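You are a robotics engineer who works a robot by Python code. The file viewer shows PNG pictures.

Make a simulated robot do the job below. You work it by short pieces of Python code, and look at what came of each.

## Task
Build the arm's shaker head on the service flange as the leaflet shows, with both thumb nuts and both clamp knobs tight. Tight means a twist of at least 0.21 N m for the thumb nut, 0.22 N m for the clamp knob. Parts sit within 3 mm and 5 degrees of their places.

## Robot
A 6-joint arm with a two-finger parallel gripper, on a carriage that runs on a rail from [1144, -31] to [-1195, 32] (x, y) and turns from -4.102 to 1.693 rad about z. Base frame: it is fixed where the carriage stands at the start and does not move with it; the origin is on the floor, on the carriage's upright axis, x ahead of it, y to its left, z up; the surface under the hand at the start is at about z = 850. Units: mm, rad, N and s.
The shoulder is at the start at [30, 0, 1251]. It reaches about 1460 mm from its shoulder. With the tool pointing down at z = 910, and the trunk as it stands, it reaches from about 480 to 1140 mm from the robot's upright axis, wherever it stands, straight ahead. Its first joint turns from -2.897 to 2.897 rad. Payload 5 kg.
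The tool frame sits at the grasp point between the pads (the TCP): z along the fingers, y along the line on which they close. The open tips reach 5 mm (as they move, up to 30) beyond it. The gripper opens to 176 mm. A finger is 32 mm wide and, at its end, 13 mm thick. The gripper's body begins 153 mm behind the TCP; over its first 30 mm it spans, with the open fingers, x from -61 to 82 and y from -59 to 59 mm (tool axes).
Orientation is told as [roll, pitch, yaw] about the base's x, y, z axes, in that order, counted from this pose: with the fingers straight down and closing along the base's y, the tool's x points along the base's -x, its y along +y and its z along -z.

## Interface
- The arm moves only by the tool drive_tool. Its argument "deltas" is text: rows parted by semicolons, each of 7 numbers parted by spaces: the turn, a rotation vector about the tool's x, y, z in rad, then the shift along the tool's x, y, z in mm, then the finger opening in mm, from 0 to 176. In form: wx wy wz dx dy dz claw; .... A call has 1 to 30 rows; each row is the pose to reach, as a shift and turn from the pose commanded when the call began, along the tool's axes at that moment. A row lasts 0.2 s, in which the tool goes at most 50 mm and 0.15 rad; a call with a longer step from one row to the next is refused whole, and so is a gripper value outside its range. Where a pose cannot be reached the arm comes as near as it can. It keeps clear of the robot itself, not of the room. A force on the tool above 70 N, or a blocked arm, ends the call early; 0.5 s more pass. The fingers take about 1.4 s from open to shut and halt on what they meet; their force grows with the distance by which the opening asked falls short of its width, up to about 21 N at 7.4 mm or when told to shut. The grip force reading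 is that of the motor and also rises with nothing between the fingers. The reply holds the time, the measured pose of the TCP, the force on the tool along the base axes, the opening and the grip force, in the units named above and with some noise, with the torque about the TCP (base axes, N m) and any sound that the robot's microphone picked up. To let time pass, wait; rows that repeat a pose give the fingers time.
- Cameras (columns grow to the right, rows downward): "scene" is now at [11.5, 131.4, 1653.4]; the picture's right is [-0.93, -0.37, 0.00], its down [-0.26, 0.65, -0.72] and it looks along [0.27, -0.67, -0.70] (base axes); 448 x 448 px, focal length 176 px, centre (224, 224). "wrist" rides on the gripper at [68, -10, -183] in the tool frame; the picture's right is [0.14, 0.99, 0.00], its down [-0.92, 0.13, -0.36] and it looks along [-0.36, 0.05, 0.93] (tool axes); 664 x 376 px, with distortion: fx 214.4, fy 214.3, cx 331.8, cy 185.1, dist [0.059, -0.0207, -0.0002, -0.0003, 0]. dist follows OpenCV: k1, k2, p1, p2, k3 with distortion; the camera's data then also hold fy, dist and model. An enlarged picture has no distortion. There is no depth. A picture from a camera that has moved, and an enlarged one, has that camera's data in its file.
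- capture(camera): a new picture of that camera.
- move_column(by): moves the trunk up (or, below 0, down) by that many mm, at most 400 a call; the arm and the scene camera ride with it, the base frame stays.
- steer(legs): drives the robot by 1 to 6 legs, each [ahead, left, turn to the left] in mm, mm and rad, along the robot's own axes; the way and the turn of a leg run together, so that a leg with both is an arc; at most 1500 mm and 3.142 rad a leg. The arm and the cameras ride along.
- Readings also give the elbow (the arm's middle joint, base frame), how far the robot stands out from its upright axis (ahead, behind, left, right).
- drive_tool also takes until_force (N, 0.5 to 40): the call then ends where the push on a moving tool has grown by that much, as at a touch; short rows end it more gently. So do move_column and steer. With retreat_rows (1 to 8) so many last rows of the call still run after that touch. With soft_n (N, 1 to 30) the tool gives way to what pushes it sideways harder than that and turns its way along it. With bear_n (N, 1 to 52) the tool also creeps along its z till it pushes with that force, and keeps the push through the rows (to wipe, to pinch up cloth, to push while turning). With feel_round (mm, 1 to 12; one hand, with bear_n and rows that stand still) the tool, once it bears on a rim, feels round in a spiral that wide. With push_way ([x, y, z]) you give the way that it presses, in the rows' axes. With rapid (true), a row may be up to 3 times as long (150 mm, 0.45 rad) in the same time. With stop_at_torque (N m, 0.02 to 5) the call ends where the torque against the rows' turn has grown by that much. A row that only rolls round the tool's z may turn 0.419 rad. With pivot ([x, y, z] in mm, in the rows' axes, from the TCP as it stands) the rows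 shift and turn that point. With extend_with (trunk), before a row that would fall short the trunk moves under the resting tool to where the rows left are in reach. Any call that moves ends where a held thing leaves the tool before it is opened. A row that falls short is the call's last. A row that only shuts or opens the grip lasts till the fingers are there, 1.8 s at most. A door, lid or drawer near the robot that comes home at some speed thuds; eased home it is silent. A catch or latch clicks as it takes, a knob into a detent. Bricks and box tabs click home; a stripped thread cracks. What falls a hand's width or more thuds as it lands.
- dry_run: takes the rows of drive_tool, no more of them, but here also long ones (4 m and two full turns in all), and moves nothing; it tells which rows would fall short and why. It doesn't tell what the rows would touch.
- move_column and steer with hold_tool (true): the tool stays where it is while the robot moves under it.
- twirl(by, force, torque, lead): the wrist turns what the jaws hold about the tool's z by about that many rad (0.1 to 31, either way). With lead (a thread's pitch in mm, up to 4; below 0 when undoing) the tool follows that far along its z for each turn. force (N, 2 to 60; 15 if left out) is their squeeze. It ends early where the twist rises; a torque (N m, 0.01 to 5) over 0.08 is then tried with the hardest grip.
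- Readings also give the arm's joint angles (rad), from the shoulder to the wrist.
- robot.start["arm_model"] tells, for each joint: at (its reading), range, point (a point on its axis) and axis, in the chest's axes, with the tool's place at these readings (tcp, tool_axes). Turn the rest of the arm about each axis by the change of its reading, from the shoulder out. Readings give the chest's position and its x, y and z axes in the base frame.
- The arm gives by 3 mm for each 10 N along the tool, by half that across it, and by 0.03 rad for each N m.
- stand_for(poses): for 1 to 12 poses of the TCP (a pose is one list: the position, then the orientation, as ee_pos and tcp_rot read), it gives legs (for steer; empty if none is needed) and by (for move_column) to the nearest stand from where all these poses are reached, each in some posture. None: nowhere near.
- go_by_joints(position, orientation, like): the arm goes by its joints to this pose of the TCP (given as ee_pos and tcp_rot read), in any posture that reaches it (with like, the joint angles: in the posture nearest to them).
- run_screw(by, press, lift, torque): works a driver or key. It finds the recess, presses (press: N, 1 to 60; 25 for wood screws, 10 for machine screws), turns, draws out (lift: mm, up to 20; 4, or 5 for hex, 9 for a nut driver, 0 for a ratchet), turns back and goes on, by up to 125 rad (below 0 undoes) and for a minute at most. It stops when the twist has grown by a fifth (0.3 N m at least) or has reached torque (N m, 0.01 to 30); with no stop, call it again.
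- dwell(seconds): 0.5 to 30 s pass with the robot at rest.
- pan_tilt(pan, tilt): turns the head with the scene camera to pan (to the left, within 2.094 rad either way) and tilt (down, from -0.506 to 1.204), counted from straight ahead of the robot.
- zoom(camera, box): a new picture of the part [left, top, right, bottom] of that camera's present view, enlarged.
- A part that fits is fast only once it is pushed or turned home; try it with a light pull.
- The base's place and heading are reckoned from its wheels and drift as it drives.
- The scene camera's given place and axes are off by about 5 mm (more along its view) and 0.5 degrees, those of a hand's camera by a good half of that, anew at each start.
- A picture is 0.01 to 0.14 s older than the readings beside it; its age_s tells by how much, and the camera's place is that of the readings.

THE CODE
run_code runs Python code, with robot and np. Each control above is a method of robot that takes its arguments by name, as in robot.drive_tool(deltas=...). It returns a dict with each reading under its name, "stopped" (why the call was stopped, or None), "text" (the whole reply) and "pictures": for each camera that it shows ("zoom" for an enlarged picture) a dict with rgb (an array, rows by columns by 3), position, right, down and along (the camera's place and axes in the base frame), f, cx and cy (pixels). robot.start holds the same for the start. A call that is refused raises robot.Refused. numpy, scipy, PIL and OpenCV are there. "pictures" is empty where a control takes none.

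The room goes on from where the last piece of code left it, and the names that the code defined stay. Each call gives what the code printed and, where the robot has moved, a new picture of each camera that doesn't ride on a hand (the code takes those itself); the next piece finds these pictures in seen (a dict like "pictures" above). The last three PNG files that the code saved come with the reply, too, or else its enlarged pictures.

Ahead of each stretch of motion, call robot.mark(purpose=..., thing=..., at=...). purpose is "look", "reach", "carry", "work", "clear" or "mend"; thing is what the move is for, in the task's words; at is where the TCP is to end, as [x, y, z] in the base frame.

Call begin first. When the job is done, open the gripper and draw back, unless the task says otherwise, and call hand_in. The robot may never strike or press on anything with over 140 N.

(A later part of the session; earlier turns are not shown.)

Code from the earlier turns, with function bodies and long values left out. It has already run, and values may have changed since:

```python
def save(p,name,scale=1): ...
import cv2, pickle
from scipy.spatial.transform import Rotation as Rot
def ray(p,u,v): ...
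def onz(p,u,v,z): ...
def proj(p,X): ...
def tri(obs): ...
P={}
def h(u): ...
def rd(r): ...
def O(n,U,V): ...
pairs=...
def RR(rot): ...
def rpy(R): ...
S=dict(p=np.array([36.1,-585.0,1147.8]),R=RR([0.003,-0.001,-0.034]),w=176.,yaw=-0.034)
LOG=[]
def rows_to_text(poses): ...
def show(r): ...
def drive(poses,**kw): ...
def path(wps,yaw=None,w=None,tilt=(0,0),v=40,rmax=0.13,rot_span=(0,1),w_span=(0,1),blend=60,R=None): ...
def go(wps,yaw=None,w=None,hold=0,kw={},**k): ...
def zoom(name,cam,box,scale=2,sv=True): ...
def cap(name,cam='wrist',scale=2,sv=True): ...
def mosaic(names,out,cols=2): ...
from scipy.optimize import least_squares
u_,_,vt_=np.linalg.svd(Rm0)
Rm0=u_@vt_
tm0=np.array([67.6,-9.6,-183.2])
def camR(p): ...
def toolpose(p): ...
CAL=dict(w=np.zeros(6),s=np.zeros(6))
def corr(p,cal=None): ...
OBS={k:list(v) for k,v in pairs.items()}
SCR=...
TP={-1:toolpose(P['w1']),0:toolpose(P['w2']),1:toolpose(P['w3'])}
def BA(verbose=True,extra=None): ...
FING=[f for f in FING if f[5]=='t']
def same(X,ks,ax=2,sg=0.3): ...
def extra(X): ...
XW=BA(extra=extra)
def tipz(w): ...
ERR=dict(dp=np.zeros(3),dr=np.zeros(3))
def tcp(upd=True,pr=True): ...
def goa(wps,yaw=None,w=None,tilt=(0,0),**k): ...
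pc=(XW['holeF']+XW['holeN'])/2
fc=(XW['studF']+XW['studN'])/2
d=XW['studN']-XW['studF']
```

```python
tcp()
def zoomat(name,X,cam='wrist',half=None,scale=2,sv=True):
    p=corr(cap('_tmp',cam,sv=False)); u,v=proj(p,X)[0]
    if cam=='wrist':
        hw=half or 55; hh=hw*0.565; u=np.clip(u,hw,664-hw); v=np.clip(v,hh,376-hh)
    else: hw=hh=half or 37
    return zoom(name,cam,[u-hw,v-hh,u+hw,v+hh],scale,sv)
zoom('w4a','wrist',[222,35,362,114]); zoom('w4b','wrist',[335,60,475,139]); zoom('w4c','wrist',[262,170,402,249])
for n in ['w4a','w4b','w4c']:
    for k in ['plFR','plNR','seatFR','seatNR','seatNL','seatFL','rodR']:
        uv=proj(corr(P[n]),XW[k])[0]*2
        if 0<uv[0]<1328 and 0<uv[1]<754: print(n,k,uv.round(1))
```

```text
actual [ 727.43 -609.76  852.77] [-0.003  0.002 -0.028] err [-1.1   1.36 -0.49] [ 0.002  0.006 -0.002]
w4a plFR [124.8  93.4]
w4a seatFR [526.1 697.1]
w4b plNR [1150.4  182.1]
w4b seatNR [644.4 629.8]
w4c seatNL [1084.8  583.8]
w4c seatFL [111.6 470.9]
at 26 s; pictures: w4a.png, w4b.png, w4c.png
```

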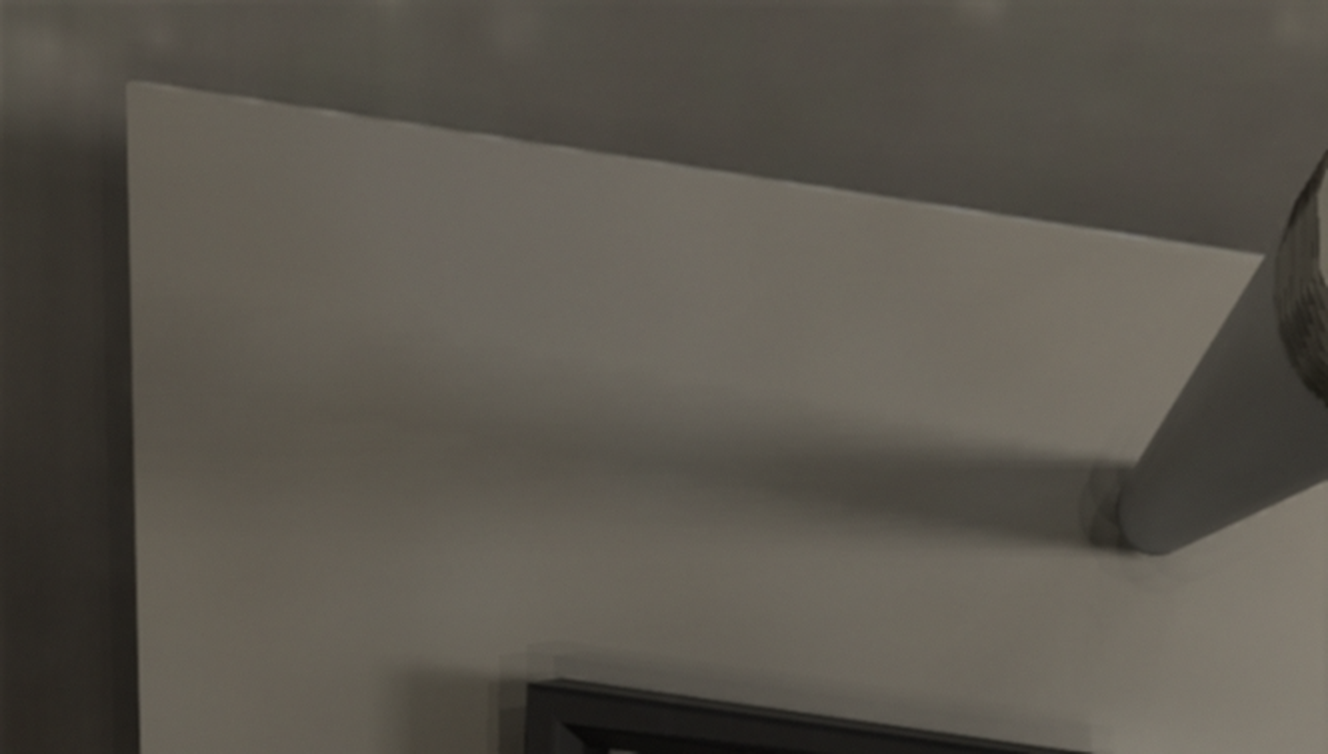

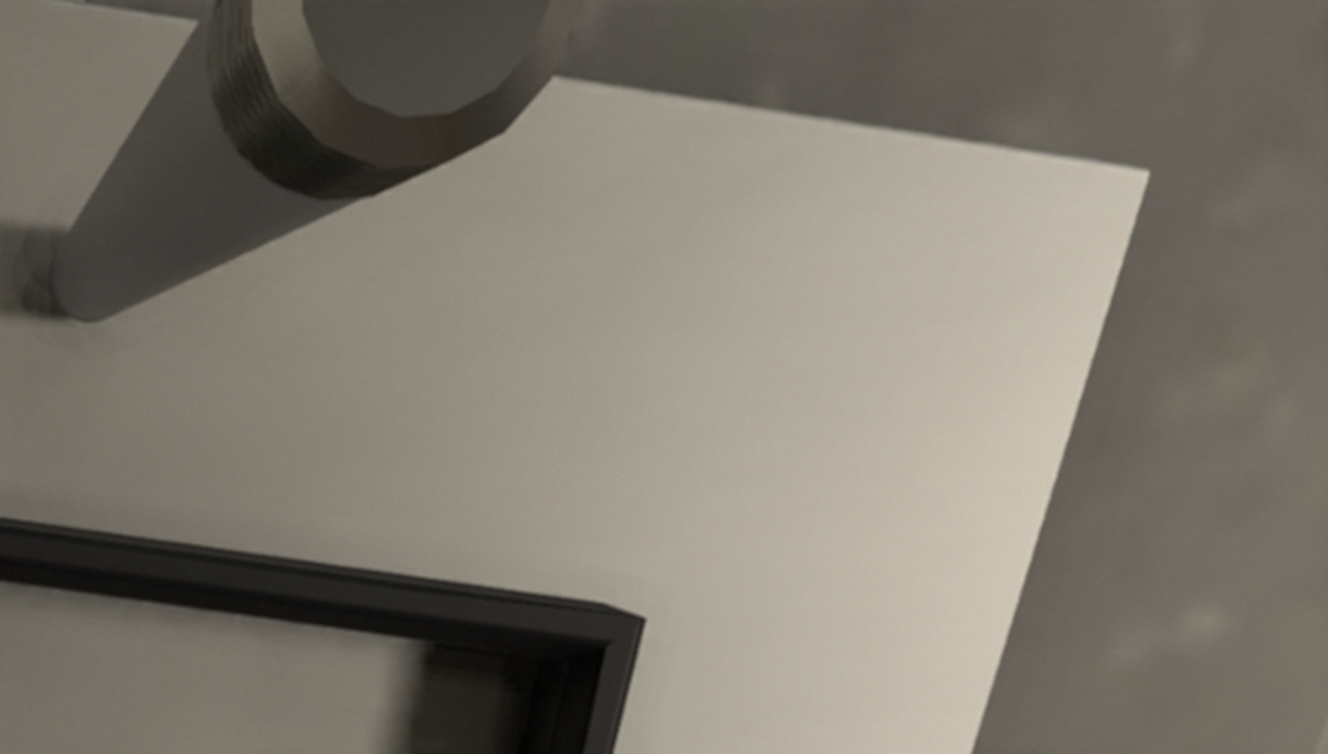

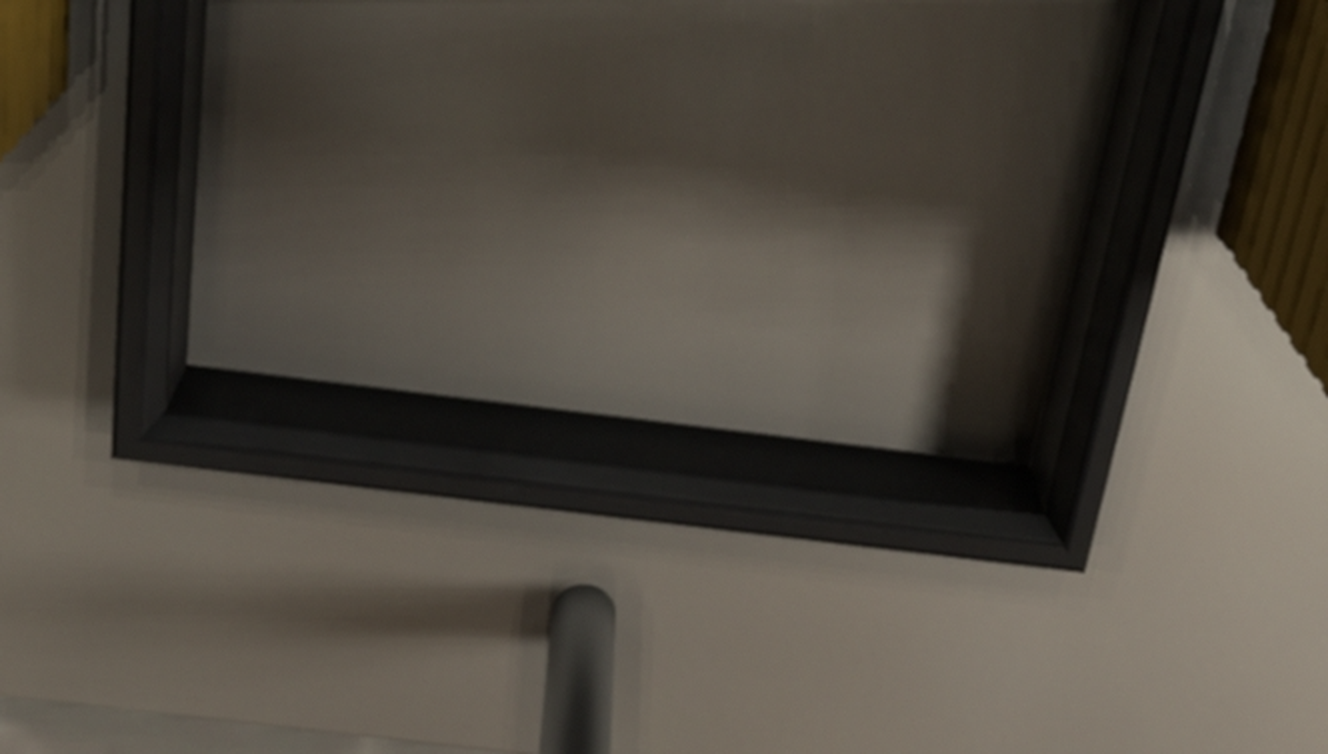

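```python
OBS['plFR'].append(('w4a',126,81)); OBS['seatFR'].append(('w4a',527,684)); OBS['plNR'].append(('w4b',1150,171)); OBS['seatNR'].append(('w4b',646,618))
OBS['seatNL'].append(('w4c',1085,572)); OBS['seatFL'].append(('w4c',112,458))
SCR+=[('s4a',235,473,-1,0),('s4a',511,452,1,0),('s4a',311,623,-1,1),('s4a',571,602,1,1)]
import warnings; warnings.filterwarnings('ignore')
XW=BA(extra=extra,verbose=False); print(XW['holeN'],XW['holeF'],XW['studN'],XW['studF'])
CALa={k:v.copy() for k,v in CAL.items()}
# hypothesis: true pose = commanded
import copy
Pb=P; TPb=TP; 
cm={-1:(np.array([36.1,-585.0,1147.8]),RR([0.003,-0.001,-0.034]))}
for i,l in enumerate(LOG): cm[i]=(l['p'],l['R'])
P={}
for k,v in Pb.items():
    q=dict(v)
    if q.get('cam')=='wrist' and 'log' in q:
        t,R=cm[q['log']]; R=Rot.from_rotvec([0.003,0.003,0]).as_matrix()@R; q['position']=t+R@tm0; q['right'],q['down'],q['along']=(R@Rm0).T
    P[k]=q
TP={i:(t,Rot.from_rotvec([0.003,0.003,0]).as_matrix()@R) for i,(t,R) in cm.items()}
X_=BA(extra=extra,verbose=False); print(X_['holeN'],X_['holeF'],X_['studN'],X_['studF'])
P=Pb;TP=TPb;CAL.update(CALa)
for l in LOG: print(l['j'],l['chest'],l['ee'],l['rot'])
```

```text
wrist [0.626 0.585 2.919] [-0.747  1.904  2.483] sd [1.051 0.986 0.848] [0.254 0.37  1.089]
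scene [0.082 5.115 2.904] [  1.017   0.091 -10.153] fing [  15.736  -43.327    0.096   30.885   59.965 -225.997 -167.043] {136: np.float64(18.9), 176: np.float64(5.0)} cost 45.023779550951474 112
[('studN', 'w1c', array([0.7, 4.9])), ('plFR', 'w3a', array([ 1.5, -6.2])), ('plNR', 'w3b', array([-0. , -5.9])), ('seatFR', 'w3a', array([ 3. , -7.6])), ('seatNR', 'w3b', array([ 0.7, -7. ])), ('seatNL', 's1b', array([-0.3,  4.7])), ('seatNL', 'w4c', array([-0.2,  8.1])), ('seatFL', 'w4c', array([-0.2,  5.1]))]
[ 730.96  -533.824  825.855] [ 726.997 -686.037  825.773] [ 440.538 -565.817  867.009] [ 436.437 -718.225  866.879]
wrist [-5.548  0.507  1.732] [-0.738  0.727  3.075] sd [0.969 0.989 0.852] [0.255 0.363 1.172]
scene [0.876 2.143 3.658] [  3.747   0.177 -10.79 ] fing [  15.693  402.41    -0.253   30.832   61.502 -227.222 -168.248] {136: np.float64(18.5), 176: np.float64(4.9)} cost 40.817943487624206 112
[('rodR', 's1b', array([5.1, 0.2])), ('seatNL', 's1b', array([-0.5,  6. ])), ('f-1-1t136', 's2a', array([ 4.1, -0.3])), ('scr', 's4a', array([-4.6, -0.5]))]
[ 731.529 -534.892  824.482] [ 727.9   -687.789  824.356] [ 440.242 -567.258  866.728] [ 435.759 -719.616  866.879]
[-0.195, 0.656, 0.0, 2.206, 0.0, 0.286, -1.375] [319.9, -9.5, 1251.3] [ 420.1 -634.1  965.9] [ 0.004  0.002 -0.027]
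[-0.616, 0.759, 0.0, 2.018, -0.003, 0.37, -0.953] [319.7, -9.4, 1251.3] [ 700.  -611.8  934.4] [ 0.005  0.004 -0.029]
[-0.649, 0.885, 0.0, 1.983, -0.003, 0.271, -0.918] [319.9, -9.5, 1251.3] [ 727.8 -609.9  853.8] [-0.002  0.    -0.029]
at 26 s; pictures: none, as the robot has not moved
```

```python
def grip(w,n=1):
    return drive([(S['p'],S['R'],w)]*n)
r=grip(95)
assert 100<r['gripper_width']<112
tcp()
robot.mark(purpose='carry',thing='base plate of the shaker head',at=[438.5,-642,880])
p0=S['p']+ERR['dp']
r=goa([[p0[0],p0[1],925],[520,-633,935],[438.3,-642,925]],yaw=-0.027,v=28,blend=40)
tcp(); cap('w5'); zoom('s5a','scene',[185,196,259,270],3)
```

```text
t 26.3 stop None | ee [727.7, -609.9, 853.9] [-0.002, 0.0, -0.029] | cmd [ 728.5 -611.1  853.3] [-0.005 -0.004 -0.026] | F [1.8, 1.0, 0.6] T [-0.01, -0.18, 0.07] | w 108.2 20.9
    mean force: [0.01, 0.31, 0.48] / joints allow a turn about the tool's z of: [3.84, -2.094]
  actual [ 727.35 -609.83  852.77] [-0.003  0.002 -0.028] err [-1.18  1.29 -0.48] [ 0.003  0.006 -0.002]
t 29.9 stop None | ee [438.6, -641.7, 925.3] [-0.001, -0.011, -0.028] | cmd [ 439.5 -643.3  925.5] [-0.002 -0.006 -0.025] | F [-0.4, -0.8, -9.7] T [0.0, -0.06, -0.01] | w 108.2 20.9
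    joints allow a turn about the tool's z of: [4.363, -1.571]
  actual [ 438.55 -642.19  923.88] [ 0.    -0.01  -0.028] err [-0.93  1.1  -1.6 ] [ 0.003 -0.004 -0.002]
at 30 s; pictures: scene, w5.png, s5a.png
```

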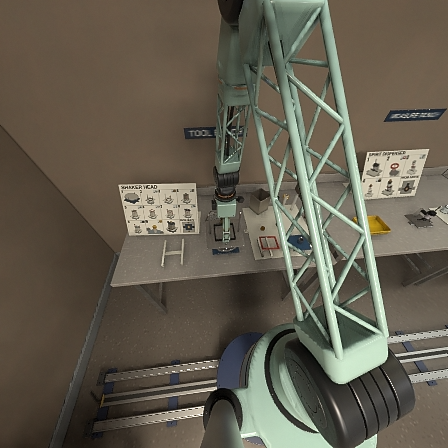

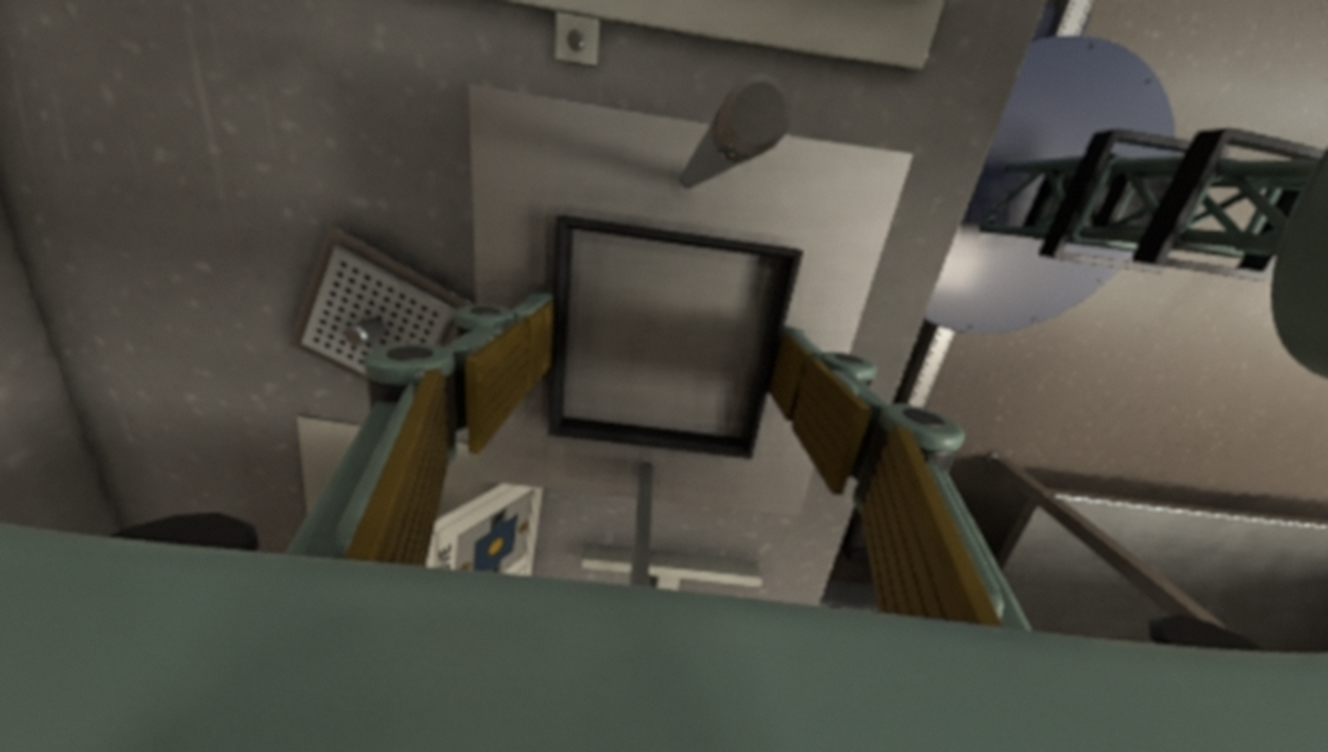

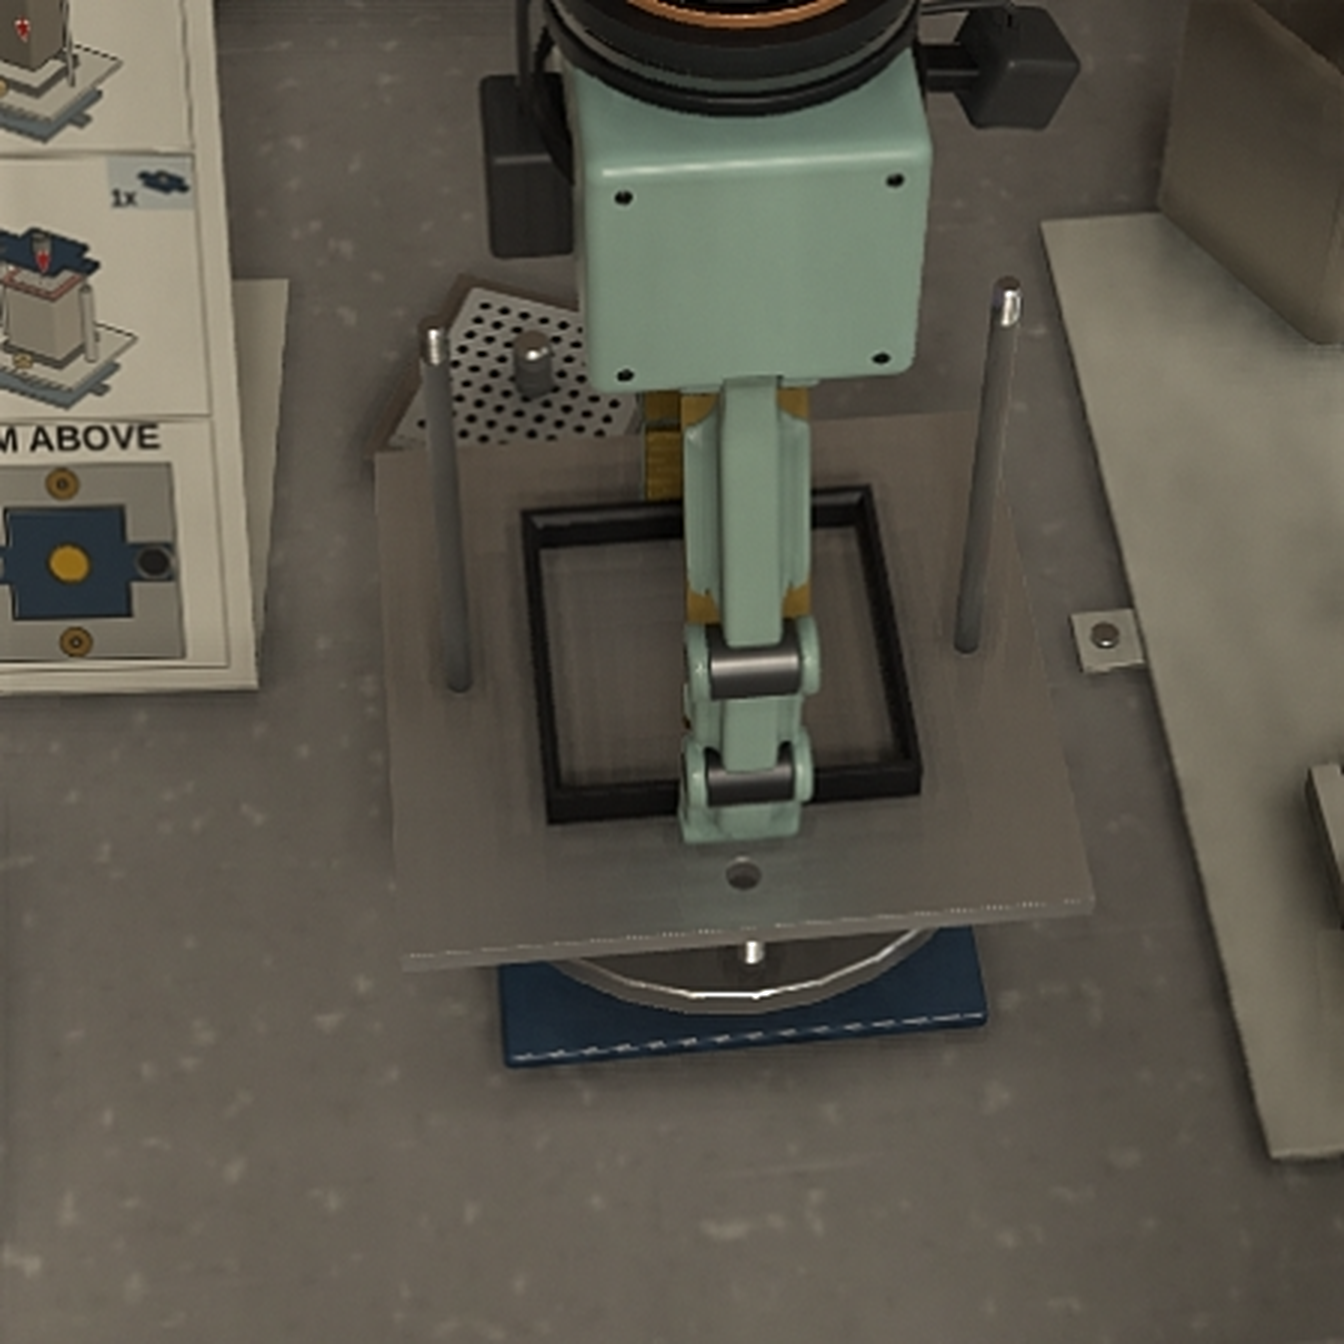

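```python
zoom('w5a','wrist',[222,35,362,114]); zoom('w5b','wrist',[335,60,475,139]); zoom('w5c','wrist',[262,170,402,249])
zoom('w5d','wrist',[240,0,350,62]); zoom('w5e','wrist',[390,0,500,62]); zoom('w5f','wrist',[130,112,250,190])
def mos(names,out='m.png'):
    mosaic(names,out)
for k in ['w5a','w5b','w5c']: save(P[k],k+'.png',2)
```

```text
at 30 s; pictures: w5a.png, w5b.png, w5c.png
```

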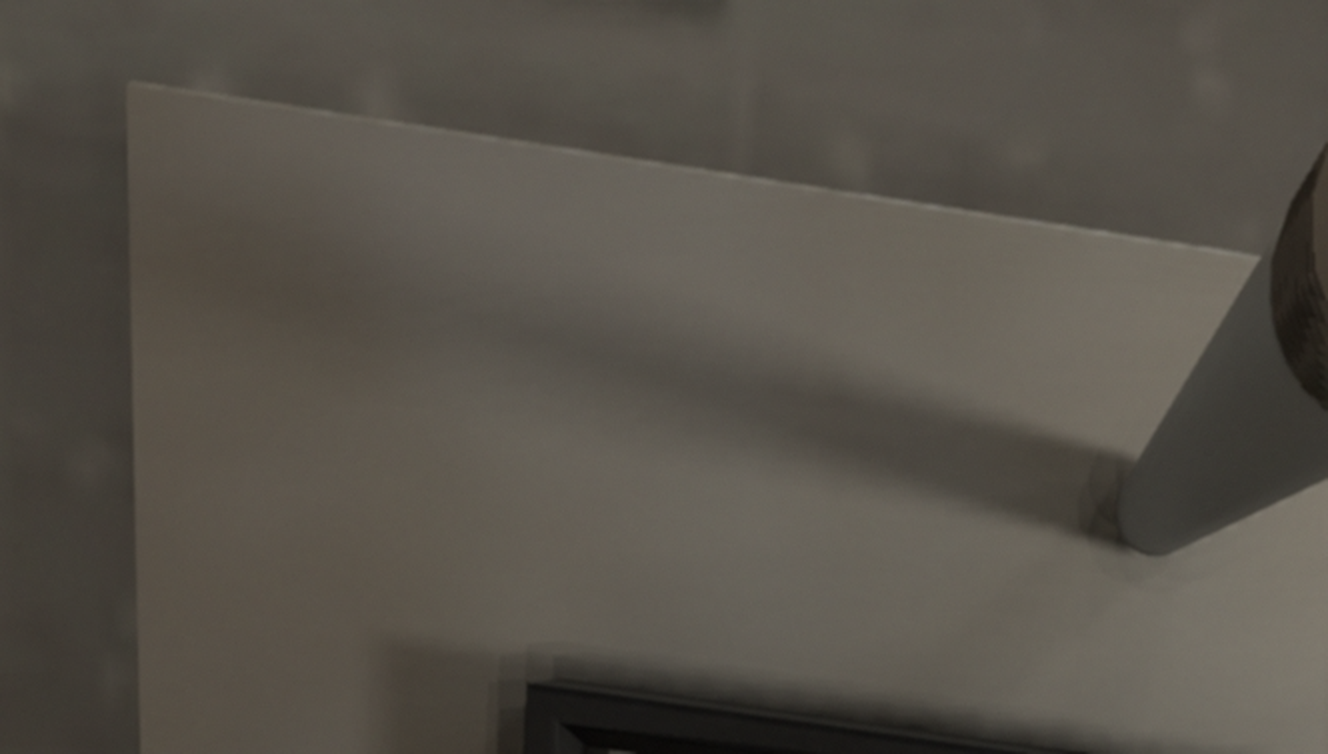

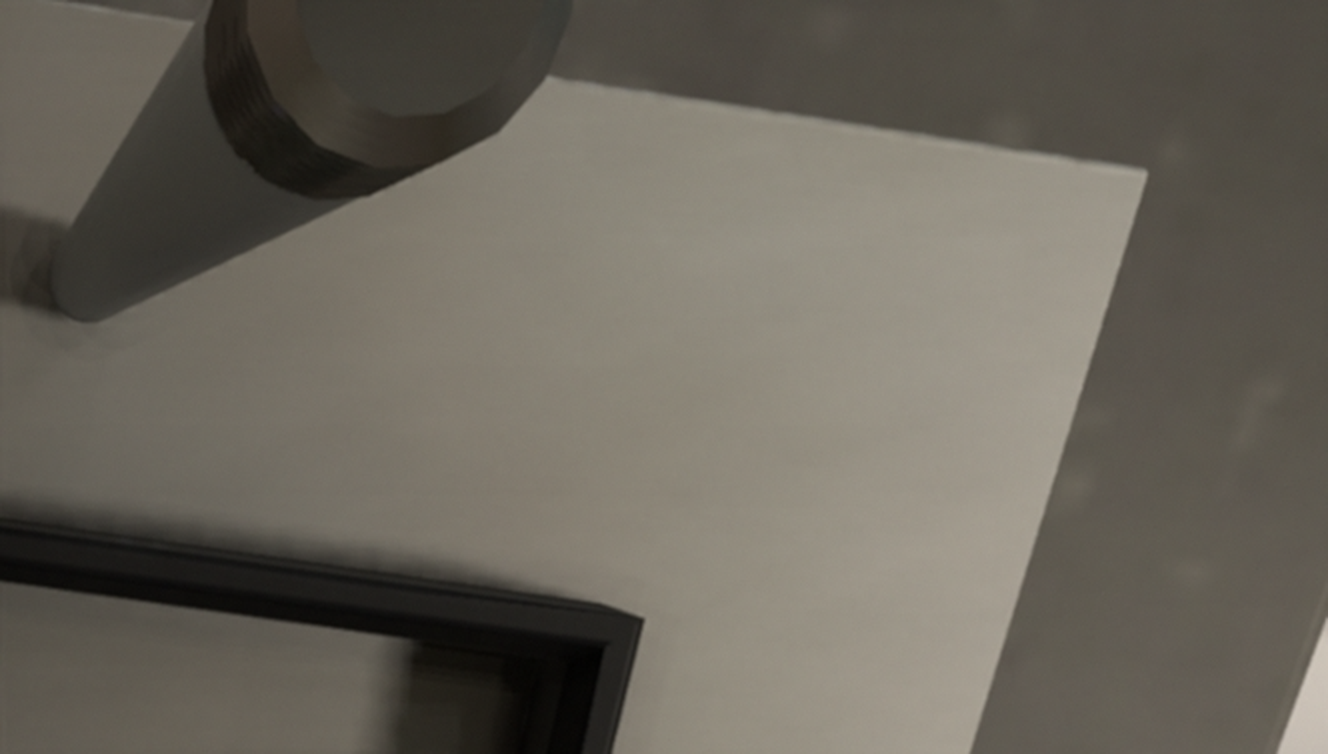

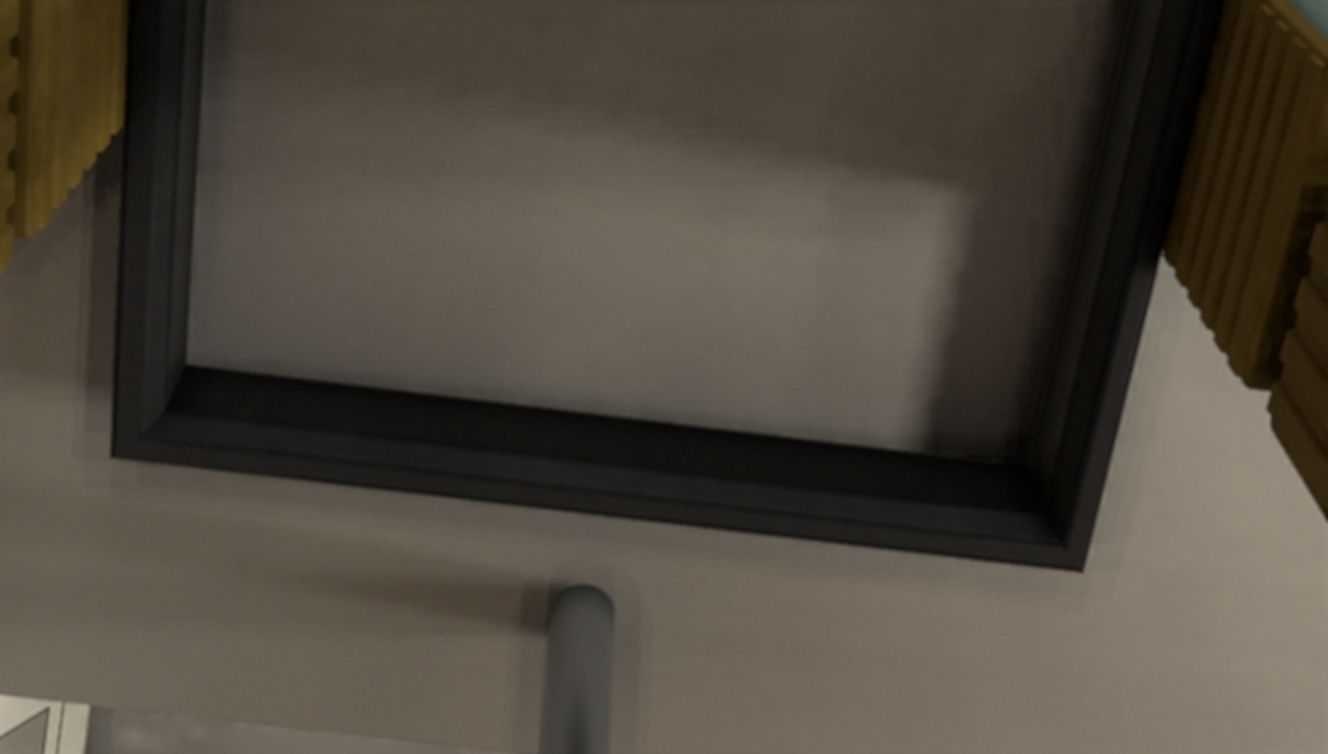

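View /workdir/runs/start0/w5d.png

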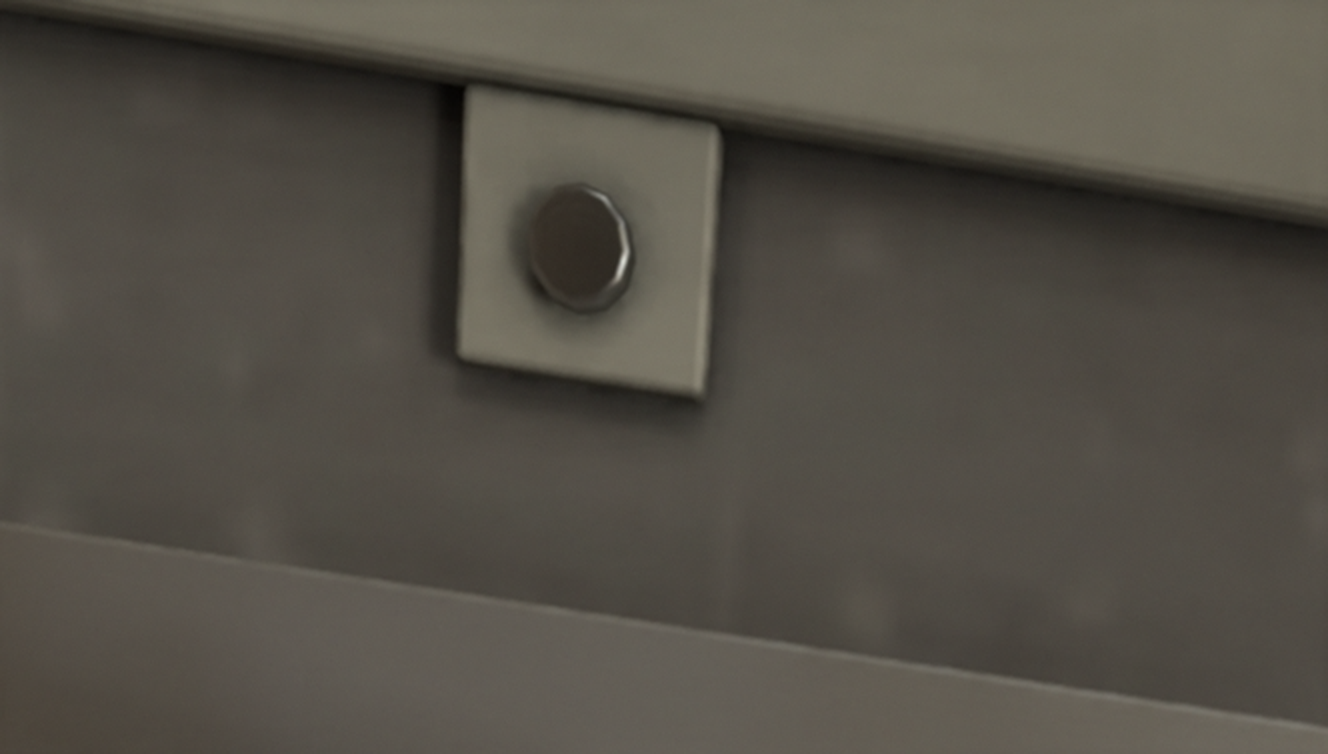

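View /workdir/runs/start0/w5e.png

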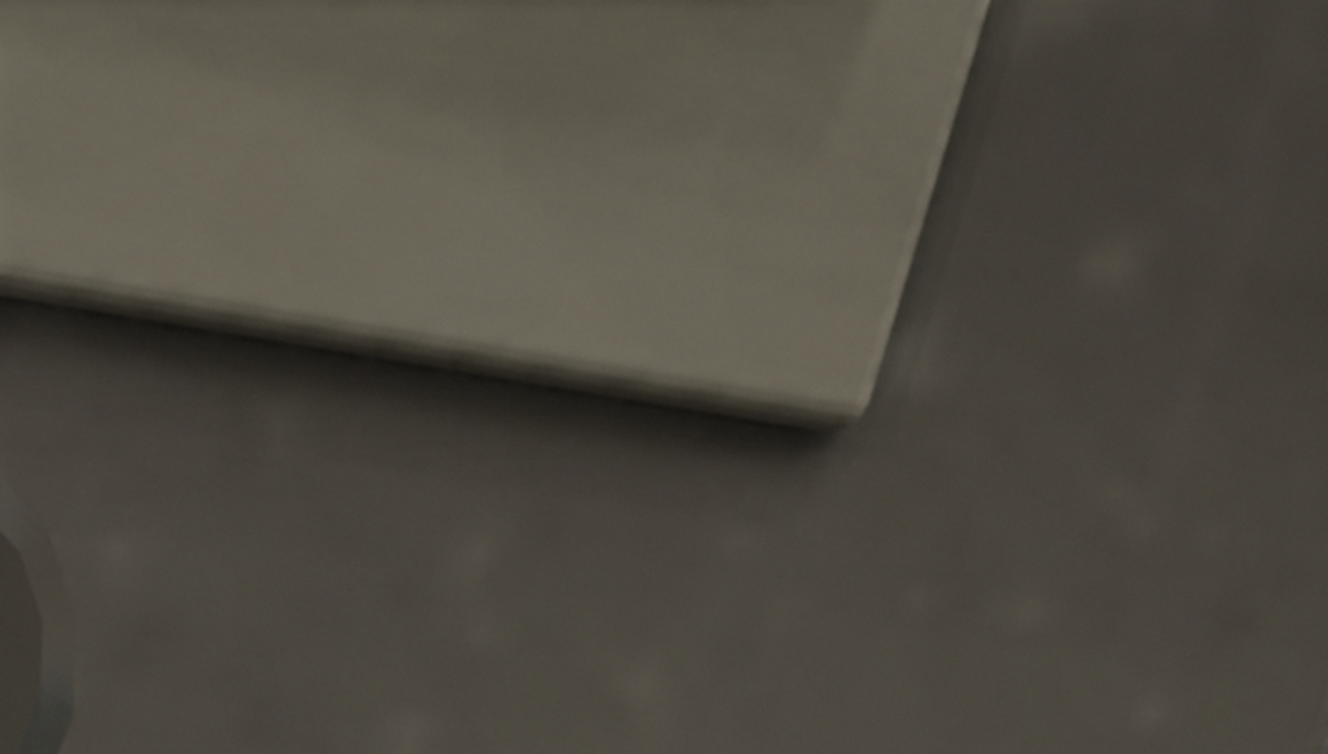

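View /workdir/runs/start0/w5f.png

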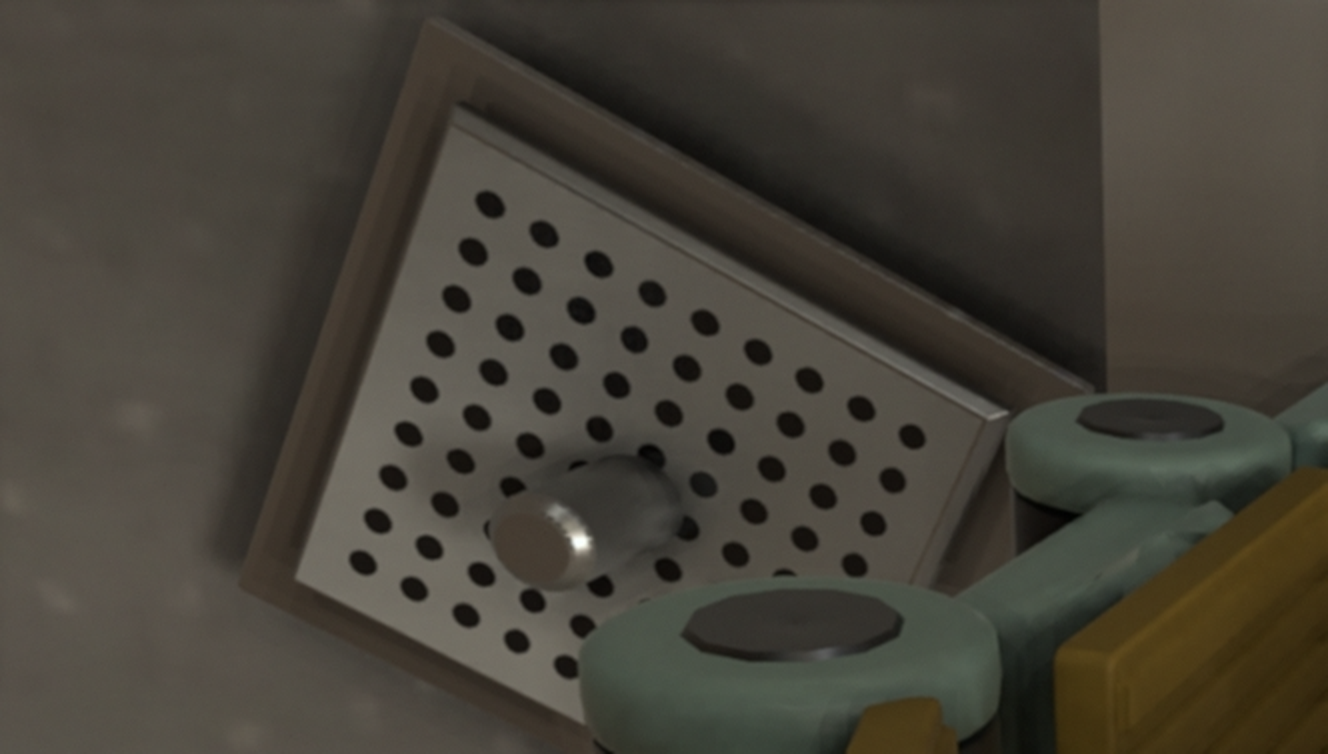

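```python
OBS['screwL'].append(('w5d',578,245)); OBS['board2'].append(('w5e',866,411))
OBS['svh1'].append(('w5f',490,204)); OBS['svh2']+=[('w5f',912,437),('w2b',82,406)]; OBS['svh4'].append(('w5f',362,562)); OBS['svk'].append(('w5f',532,544))
SCR+=[('s5a',624,197,-1,0),('s5a',895,180,1,0),('s5a',626,375,-1,1),('s5a',881,357,1,1)]
# rigid-body states: name -> dict(ref point, init pose, obs list)
BODY={'pl5':dict(c=np.array([729.,-610,826]),x=np.array([0,-0.01,0,-289.,-32,71]),obs=[('plFR','w5a',126,81),('seatFR','w5a',526,684),('plNR','w5b',1147,171),('seatNR','w5b',645,618),('seatNL','w5c',1083,572),('seatFL','w5c',111,458),
 ('holeN','s5a',743,873),('plNL','s5a',402,958),('plNR','s5a',1094,901),('rodR','s5a',1008,285),('seatFL','s5a',522,510),('seatFR','s5a',871,484)])}
VP={}
def bodyX(b,X,x=None):
    x=b['x'] if x is None else x
    return Rot.from_rotvec(x[:3]).apply(X-b['c'])+b['c']+x[3:]
def BA(verbose=True,extra=None,st=0.6,sr=0.002,show=None):
    names=list(OBS); ws=sorted({f[6] for f in FING}); bn=list(BODY)
    used={n for k in names for n,_,_ in OBS[k]}|{o[1] for b in BODY.values() for o in b['obs']}|{f[0] for f in FING}|{f[0] for f in SCR}
    logs=sorted({P[n]['log'] for n in used if P[n]['cam']=='wrist'}|{P[f[0]]['log'] for f in FING}|{P[f[0]]['log'] for f in SCR})
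    X0=[XW[k] if k in XW else tri([(corr(P[n]),U/P[n]['scale'],V/P[n]['scale']) for n,U,V in OBS[k]])[0] for k in names]
    x0=np.r_[CAL['w'],CAL['s'],15.7,0,31,61,-226,-167,[tipz(w) for w in ws],np.ravel([VP.get(l,np.zeros(6)) for l in logs]),np.ravel([BODY[b]['x'] for b in bn]),np.ravel(X0)]
    o1=18+len(ws); o2=o1+6*len(logs); o3=o2+6*len(bn)
    CR={n:camR(P[n]) for n in used}
    def res(x,lab=None):
        Rw=Rot.from_rotvec(x[:3]).as_matrix(); Rs=Rot.from_rotvec(x[6:9]).as_matrix()
        vp=x[o1:o2].reshape(-1,6); dR=Rot.from_rotvec(vp[:,:3]).as_matrix()
        T={l:(TP[l][0]+vp[i,3:],dR[i]@TP[l][1]) for i,l in enumerate(logs)}
        C={}
        for n in used:
            p=P[n]
            if p['cam']=='wrist':
                t,R=T[p['log']]; Rc=R@Rm0; C[n]=(t+R@tm0+Rc@x[3:6],Rc@Rw)
            else: C[n]=(p['position']+CR[n]@x[9:12],CR[n]@Rs)
        out=[]
        def add(tag,n,X,U,V,sg):
            p=P[n]; c=(X-C[n][0])@C[n][1]; s=p['scale']
            e=((p['f']*c[0]/c[2]+p['cx'])*s-U,(p['f']*c[1]/c[2]+p['cy'])*s-V); out.extend((e[0]/sg,e[1]/sg))
            if lab is not None: lab.append((tag,n,np.round(e,1)))
        XX=dict(zip(names,x[o3:].reshape(-1,3)))
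        for k in names:
            for n,U,V in OBS[k]: add(k,n,XX[k],U,V,1.5)
        for i,b in enumerate(bn):
            xb=x[o2+6*i:o2+6*i+6]; Rb=Rot.from_rotvec(xb[:3]).as_matrix(); c=BODY[b]['c']
            for k,n,U,V in BODY[b]['obs']: add(b+k,n,Rb@(XX[k]-c)+c+xb[3:],U,V,1.5)
            if BODY[b].get('level'): out.extend(xb[:2]/0.001)
        for n,U,V,sx,sy,kd,w in FING:
            t,R=T[P[n]['log']]; add('f%d%d%s%d'%(sx,sy,kd,w),n,t+R@[sx*x[12],sy*(w/2+x[13]),x[18+ws.index(w)]],U,V,3.0)
        for n,U,V,sx,lo in SCR:
            t,R=T[P[n]['log']]; add('scr',n,t+R@[sx*x[14],x[15],x[16+lo]],U,V,1.0)
        pri=list(x[:3]/0.005)+list(x[3:6]/3)+list(x[6:9]/0.009)+list(x[9:12]/[5,5,10])+[x[13]/0.7,(x[18+ws.index(176)]-5)/0.7]+list((vp/[sr,sr,sr,st,st,st]).ravel())
        out.extend(pri)
        if extra: out.extend(extra(XX))
        return np.array(out)
    s=least_squares(res,x0,loss='soft_l1',f_scale=1.5,x_scale='jac',max_nfev=40); x=s.x
    CAL['w'],CAL['s']=x[:6].copy(),x[6:12].copy()
    for i,l in enumerate(logs): VP[l]=x[o1+6*i:o1+6*i+6].copy()
    for i,b in enumerate(bn): BODY[b]['x']=x[o2+6*i:o2+6*i+6].copy()
    lab=[];res(x,lab)
    sd=np.sqrt(np.abs(np.diag(np.linalg.pinv(s.jac.T@s.jac))))
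    XW.update(zip(names,x[o3:].reshape(-1,3)))
    print('wrist',x[:3]*1000,x[3:6],'scene',x[6:9]*1000,x[9:12],'\nfing',x[12:18],dict(zip(ws,x[18:o1].round(1))),'cost',round(s.cost,1),len(lab))
    for l in logs[-8:]: print(' view',l,(VP[l][:3]*1000).round(1),VP[l][3:].round(2))
    for k,d in zip(names,sd[o3:].reshape(-1,3)):
        if verbose or (show and k in show): print(k,XW[k].round(2),d.round(1))
    print([l for l in lab if np.abs(l[2]).max()>3.5])
BA(extra=extra,verbose=False,show=['studF','studN','holeF','holeN','screwL','svk'])
b=BODY['pl5']; print(b['x'])
for h,s_ in [('holeF','studF'),('holeN','studN')]: print(h,bodyX(b,XW[h]),bodyX(b,XW[h])-XW[s_])
```

```text
wrist [-1.413 -0.117  1.882] [-0.569  1.517  1.809] scene [4.359 4.681 2.419] [  1.942   3.684 -10.825] 
fing [  15.796    0.3     30.966   59.594 -224.768 -165.906] {136: np.float64(18.9), 176: np.float64(4.9)} cost 374.2 135
 view -1 [ 0.8  1.5 -1.4] [ 0.07 -0.21  0.14]
 view 0 [ 0.3 -0.1  0.2] [-0.77 -0.2  -0.02]
 view 1 [-1.1  2.3 -0.7] [-0.42  0.3  -0.38]
 view 2 [ 0.4 -1.5 -0.1] [0.28 0.08 0.3 ]
 view 4 [-0.5 -1.7 -0.2] [ 0.94 -0.02 -0.05]
screwL [ 297.85 -708.68  803.22] [0.6 0.5 1.3]
studF [ 435.75 -718.47  867.64] [0.6 0.5 1.2]
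studN [ 439.77 -566.01  867.63] [0.5 0.4 1.1]
holeF [ 726.39 -686.02  826.05] [0.6 0.5 1.1]
holeN [ 730.19 -533.79  826.17] [0.6 0.5 1.1]
svk [ 478.01 -838.76  835.92] [0.6 0.8 1.4]
[('svh2', 'w2b', array([217.1, 115.1])), ('svk', 's1c', array([-0.4, -4.6]))]
[  -0.      -0.012   -0.    -287.894  -32.568   70.603]
holeF [ 438.472 -718.587  896.624] [ 2.72  -0.121 28.986]
holeN [ 442.319 -566.361  896.79 ] [ 2.55  -0.347 29.162]
at 30 s; pictures: none, as the robot has not moved
```

```python
OBS['svh2']=[o for o in OBS['svh2'] if o[0]!='w2b']; OBS['svk']=[o for o in OBS['svk'] if o[0]!='s1c']
BA(extra=extra,verbose=False,show=['studF','studN'])
def corr(p,cal=None):
    q=dict(p)
    if p['cam']=='wrist':
        t,R=toolpose(p); v=VP.get(p.get('log'),np.zeros(6)); t=t+v[3:]; R=Rot.from_rotvec(v[:3]).as_matrix()@R
        Rc=R@Rm0; q['position']=t+R@tm0+Rc@CAL['w'][3:]; R2=Rc@Rot.from_rotvec(CAL['w'][:3]).as_matrix()
    else:
        R=camR(p); q['position']=np.asarray(p['position'])+R@CAL['s'][3:]; R2=R@Rot.from_rotvec(CAL['s'][:3]).as_matrix()
    q['right'],q['down'],q['along']=R2.T
    return q
def C(n): return corr(P[n])
def Z(n,U,V,z): return onz(C(n),U/P[n]['scale'],V/P[n]['scale'],z)
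def T3(*obs): return tri([(C(n),U/P[n]['scale'],V/P[n]['scale']) for n,U,V in obs])
def PX(n,X): return (proj(C(n),X)*P[n]['scale']).round(1)
def ortho(n,X,half,res,color=False,yaw=0):
    g=np.arange(-half,half+res/2,res); gx,gy=np.meshgrid(g,g); c,s=np.cos(yaw),np.sin(yaw)
    pts=np.stack([X[0]+(c*gx-s*gy).ravel(),X[1]+(s*gx+c*gy).ravel(),np.full(gx.size,X[2])],1)
    uv=(proj(C(n),pts)-0.5).astype(np.float32); im=np.asarray(P[n]['rgb']).astype(np.float32)
    if not color: im=im.mean(2)
    return cv2.remap(im,uv[:,0].reshape(gx.shape),uv[:,1].reshape(gx.shape),cv2.INTER_CUBIC,borderMode=cv2.BORDER_REPLICATE)
def match(ref,Xr,new,Xn,half=6,search=5,res=0.15):
    a=ortho(ref,Xr,half,res); b=ortho(new,Xn,half+round(search/res)*res,res)
    m=cv2.matchTemplate(b,a,cv2.TM_CCOEFF_NORMED); j,i=np.unravel_index(m.argmax(),m.shape)
    def sub(l,c,r): return 0.5*(l-r)/(l-2*c+r) if l-2*c+r<0 else 0
    di=sub(*m[j,i-1:i+2]) if 0<i<m.shape[1]-1 else 0; dj=sub(*m[j-1:j+2,i]) if 0<j<m.shape[0]-1 else 0
    off=np.array([i+di-(m.shape[1]-1)/2,j+dj-(m.shape[0]-1)/2,0])*res
    return off,float(m.max())
b=BODY['pl5']; print(b['x'])
for h,s_ in [('holeF','studF'),('holeN','studN')]: print(h,bodyX(b,XW[h])-XW[s_])
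o,d=ray(C('w2f'),108/2,172/2); X=XW['plFR']; s=((X-o)[:2]@d[:2])/(d[:2]@d[:2]); print('plate underside',o+s*d)
def nudge(dp,dr=(0,0,0),w=None,v=12,kw={},hold=0):
    R=Rot.from_rotvec(dr).as_matrix()@S['R']
    return go([S['p']+np.array(dp,float)],yaw=S['yaw']+dr[2],w=w,R=R,v=v,kw=kw,hold=hold)
r=nudge([-2.2,0.2,-18.0],[0,0.008,0],v=8)
t,R=tcp()
zoom('w6d','wrist',[240,0,350,62],sv=False); zoom('w6e','wrist',[400,0,510,62],sv=False); zoom('w6f','wrist',[120,112,240,190],sv=False); zoom('w6c','wrist',[262,170,402,249],sv=False)
zoom('s6a','scene',[185,196,259,270],3)
for k,ref,new in [('screwL','w5d','w6d'),('board2','w5e','w6e'),('svh1','w5f','w6f'),('svh4','w5f','w6f')]:
    print(k,PX(new,XW[k]),match(ref,XW[k],new,XW[k]))
```

```text
wrist [-0.991 -0.269  1.685] [-0.531  1.599  1.811] scene [3.421 4.413 2.121] [  2.205   2.776 -10.616] 
fing [  15.798    0.309   30.958   59.427 -224.86  -165.953] {136: np.float64(18.9), 176: np.float64(5.0)} cost 35.4 133
 view -1 [ 0.8  0.9 -0.9] [ 0.09 -0.2   0.06]
 view 0 [-0.   0.2 -0.9] [-0.93 -0.16  0.17]
 view 1 [-1.   2.  -0.4] [-0.4   0.14 -0.58]
 view 2 [ 0.3 -1.7  0.2] [ 0.31 -0.07  0.07]
 view 4 [-0.2 -1.7  0.9] [0.97 0.25 0.19]
studF [ 435.45 -718.45  867.91] [0.6 0.4 1.1]
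studN [ 439.64 -566.02  867.78] [0.5 0.4 1.1]
[('f-1-1t136', 'w2b', array([ 0.5, -3.7]))]
[   0.001   -0.012    0.    -287.895  -32.141   71.103]
holeF [ 3.151  0.113 28.853]
holeN [ 2.627 -0.062 29.297]
plate underside [ 627.978 -701.106  818.097]
t 31.1 stop None | ee [437.7, -642.3, 907.2] [0.001, 0.003, -0.025] | cmd [ 437.3 -643.1  907.5] [-0.003  0.002 -0.025] | F [-0.3, 0.1, -9.4] T [0.0, 0.0, -0.01] | w 108.2 20.7
    joints allow a turn about the tool's z of: [4.363, -1.571]
  actual [ 438.57 -641.67  905.64] [-0.001  0.002 -0.023] err [ 1.29  1.43 -1.85] [0.002 0.    0.002]
screwL [[545.3 215.4]] (array([ 0.682, -0.234,  0.   ]), 0.9824339747428894)
board2 [[838.5 401.7]] (array([ 0.082, -0.458,  0.   ]), 0.994914174079895)
svh1 [[486.1 237.5]] (array([0.912, 0.49 , 0.   ]), 0.9964364767074585)
svh4 [[351.6 614.8]] (array([0.924, 0.708, 0.   ]), 0.9966030716896057)
at 31 s; pictures: scene, s6a.png
```

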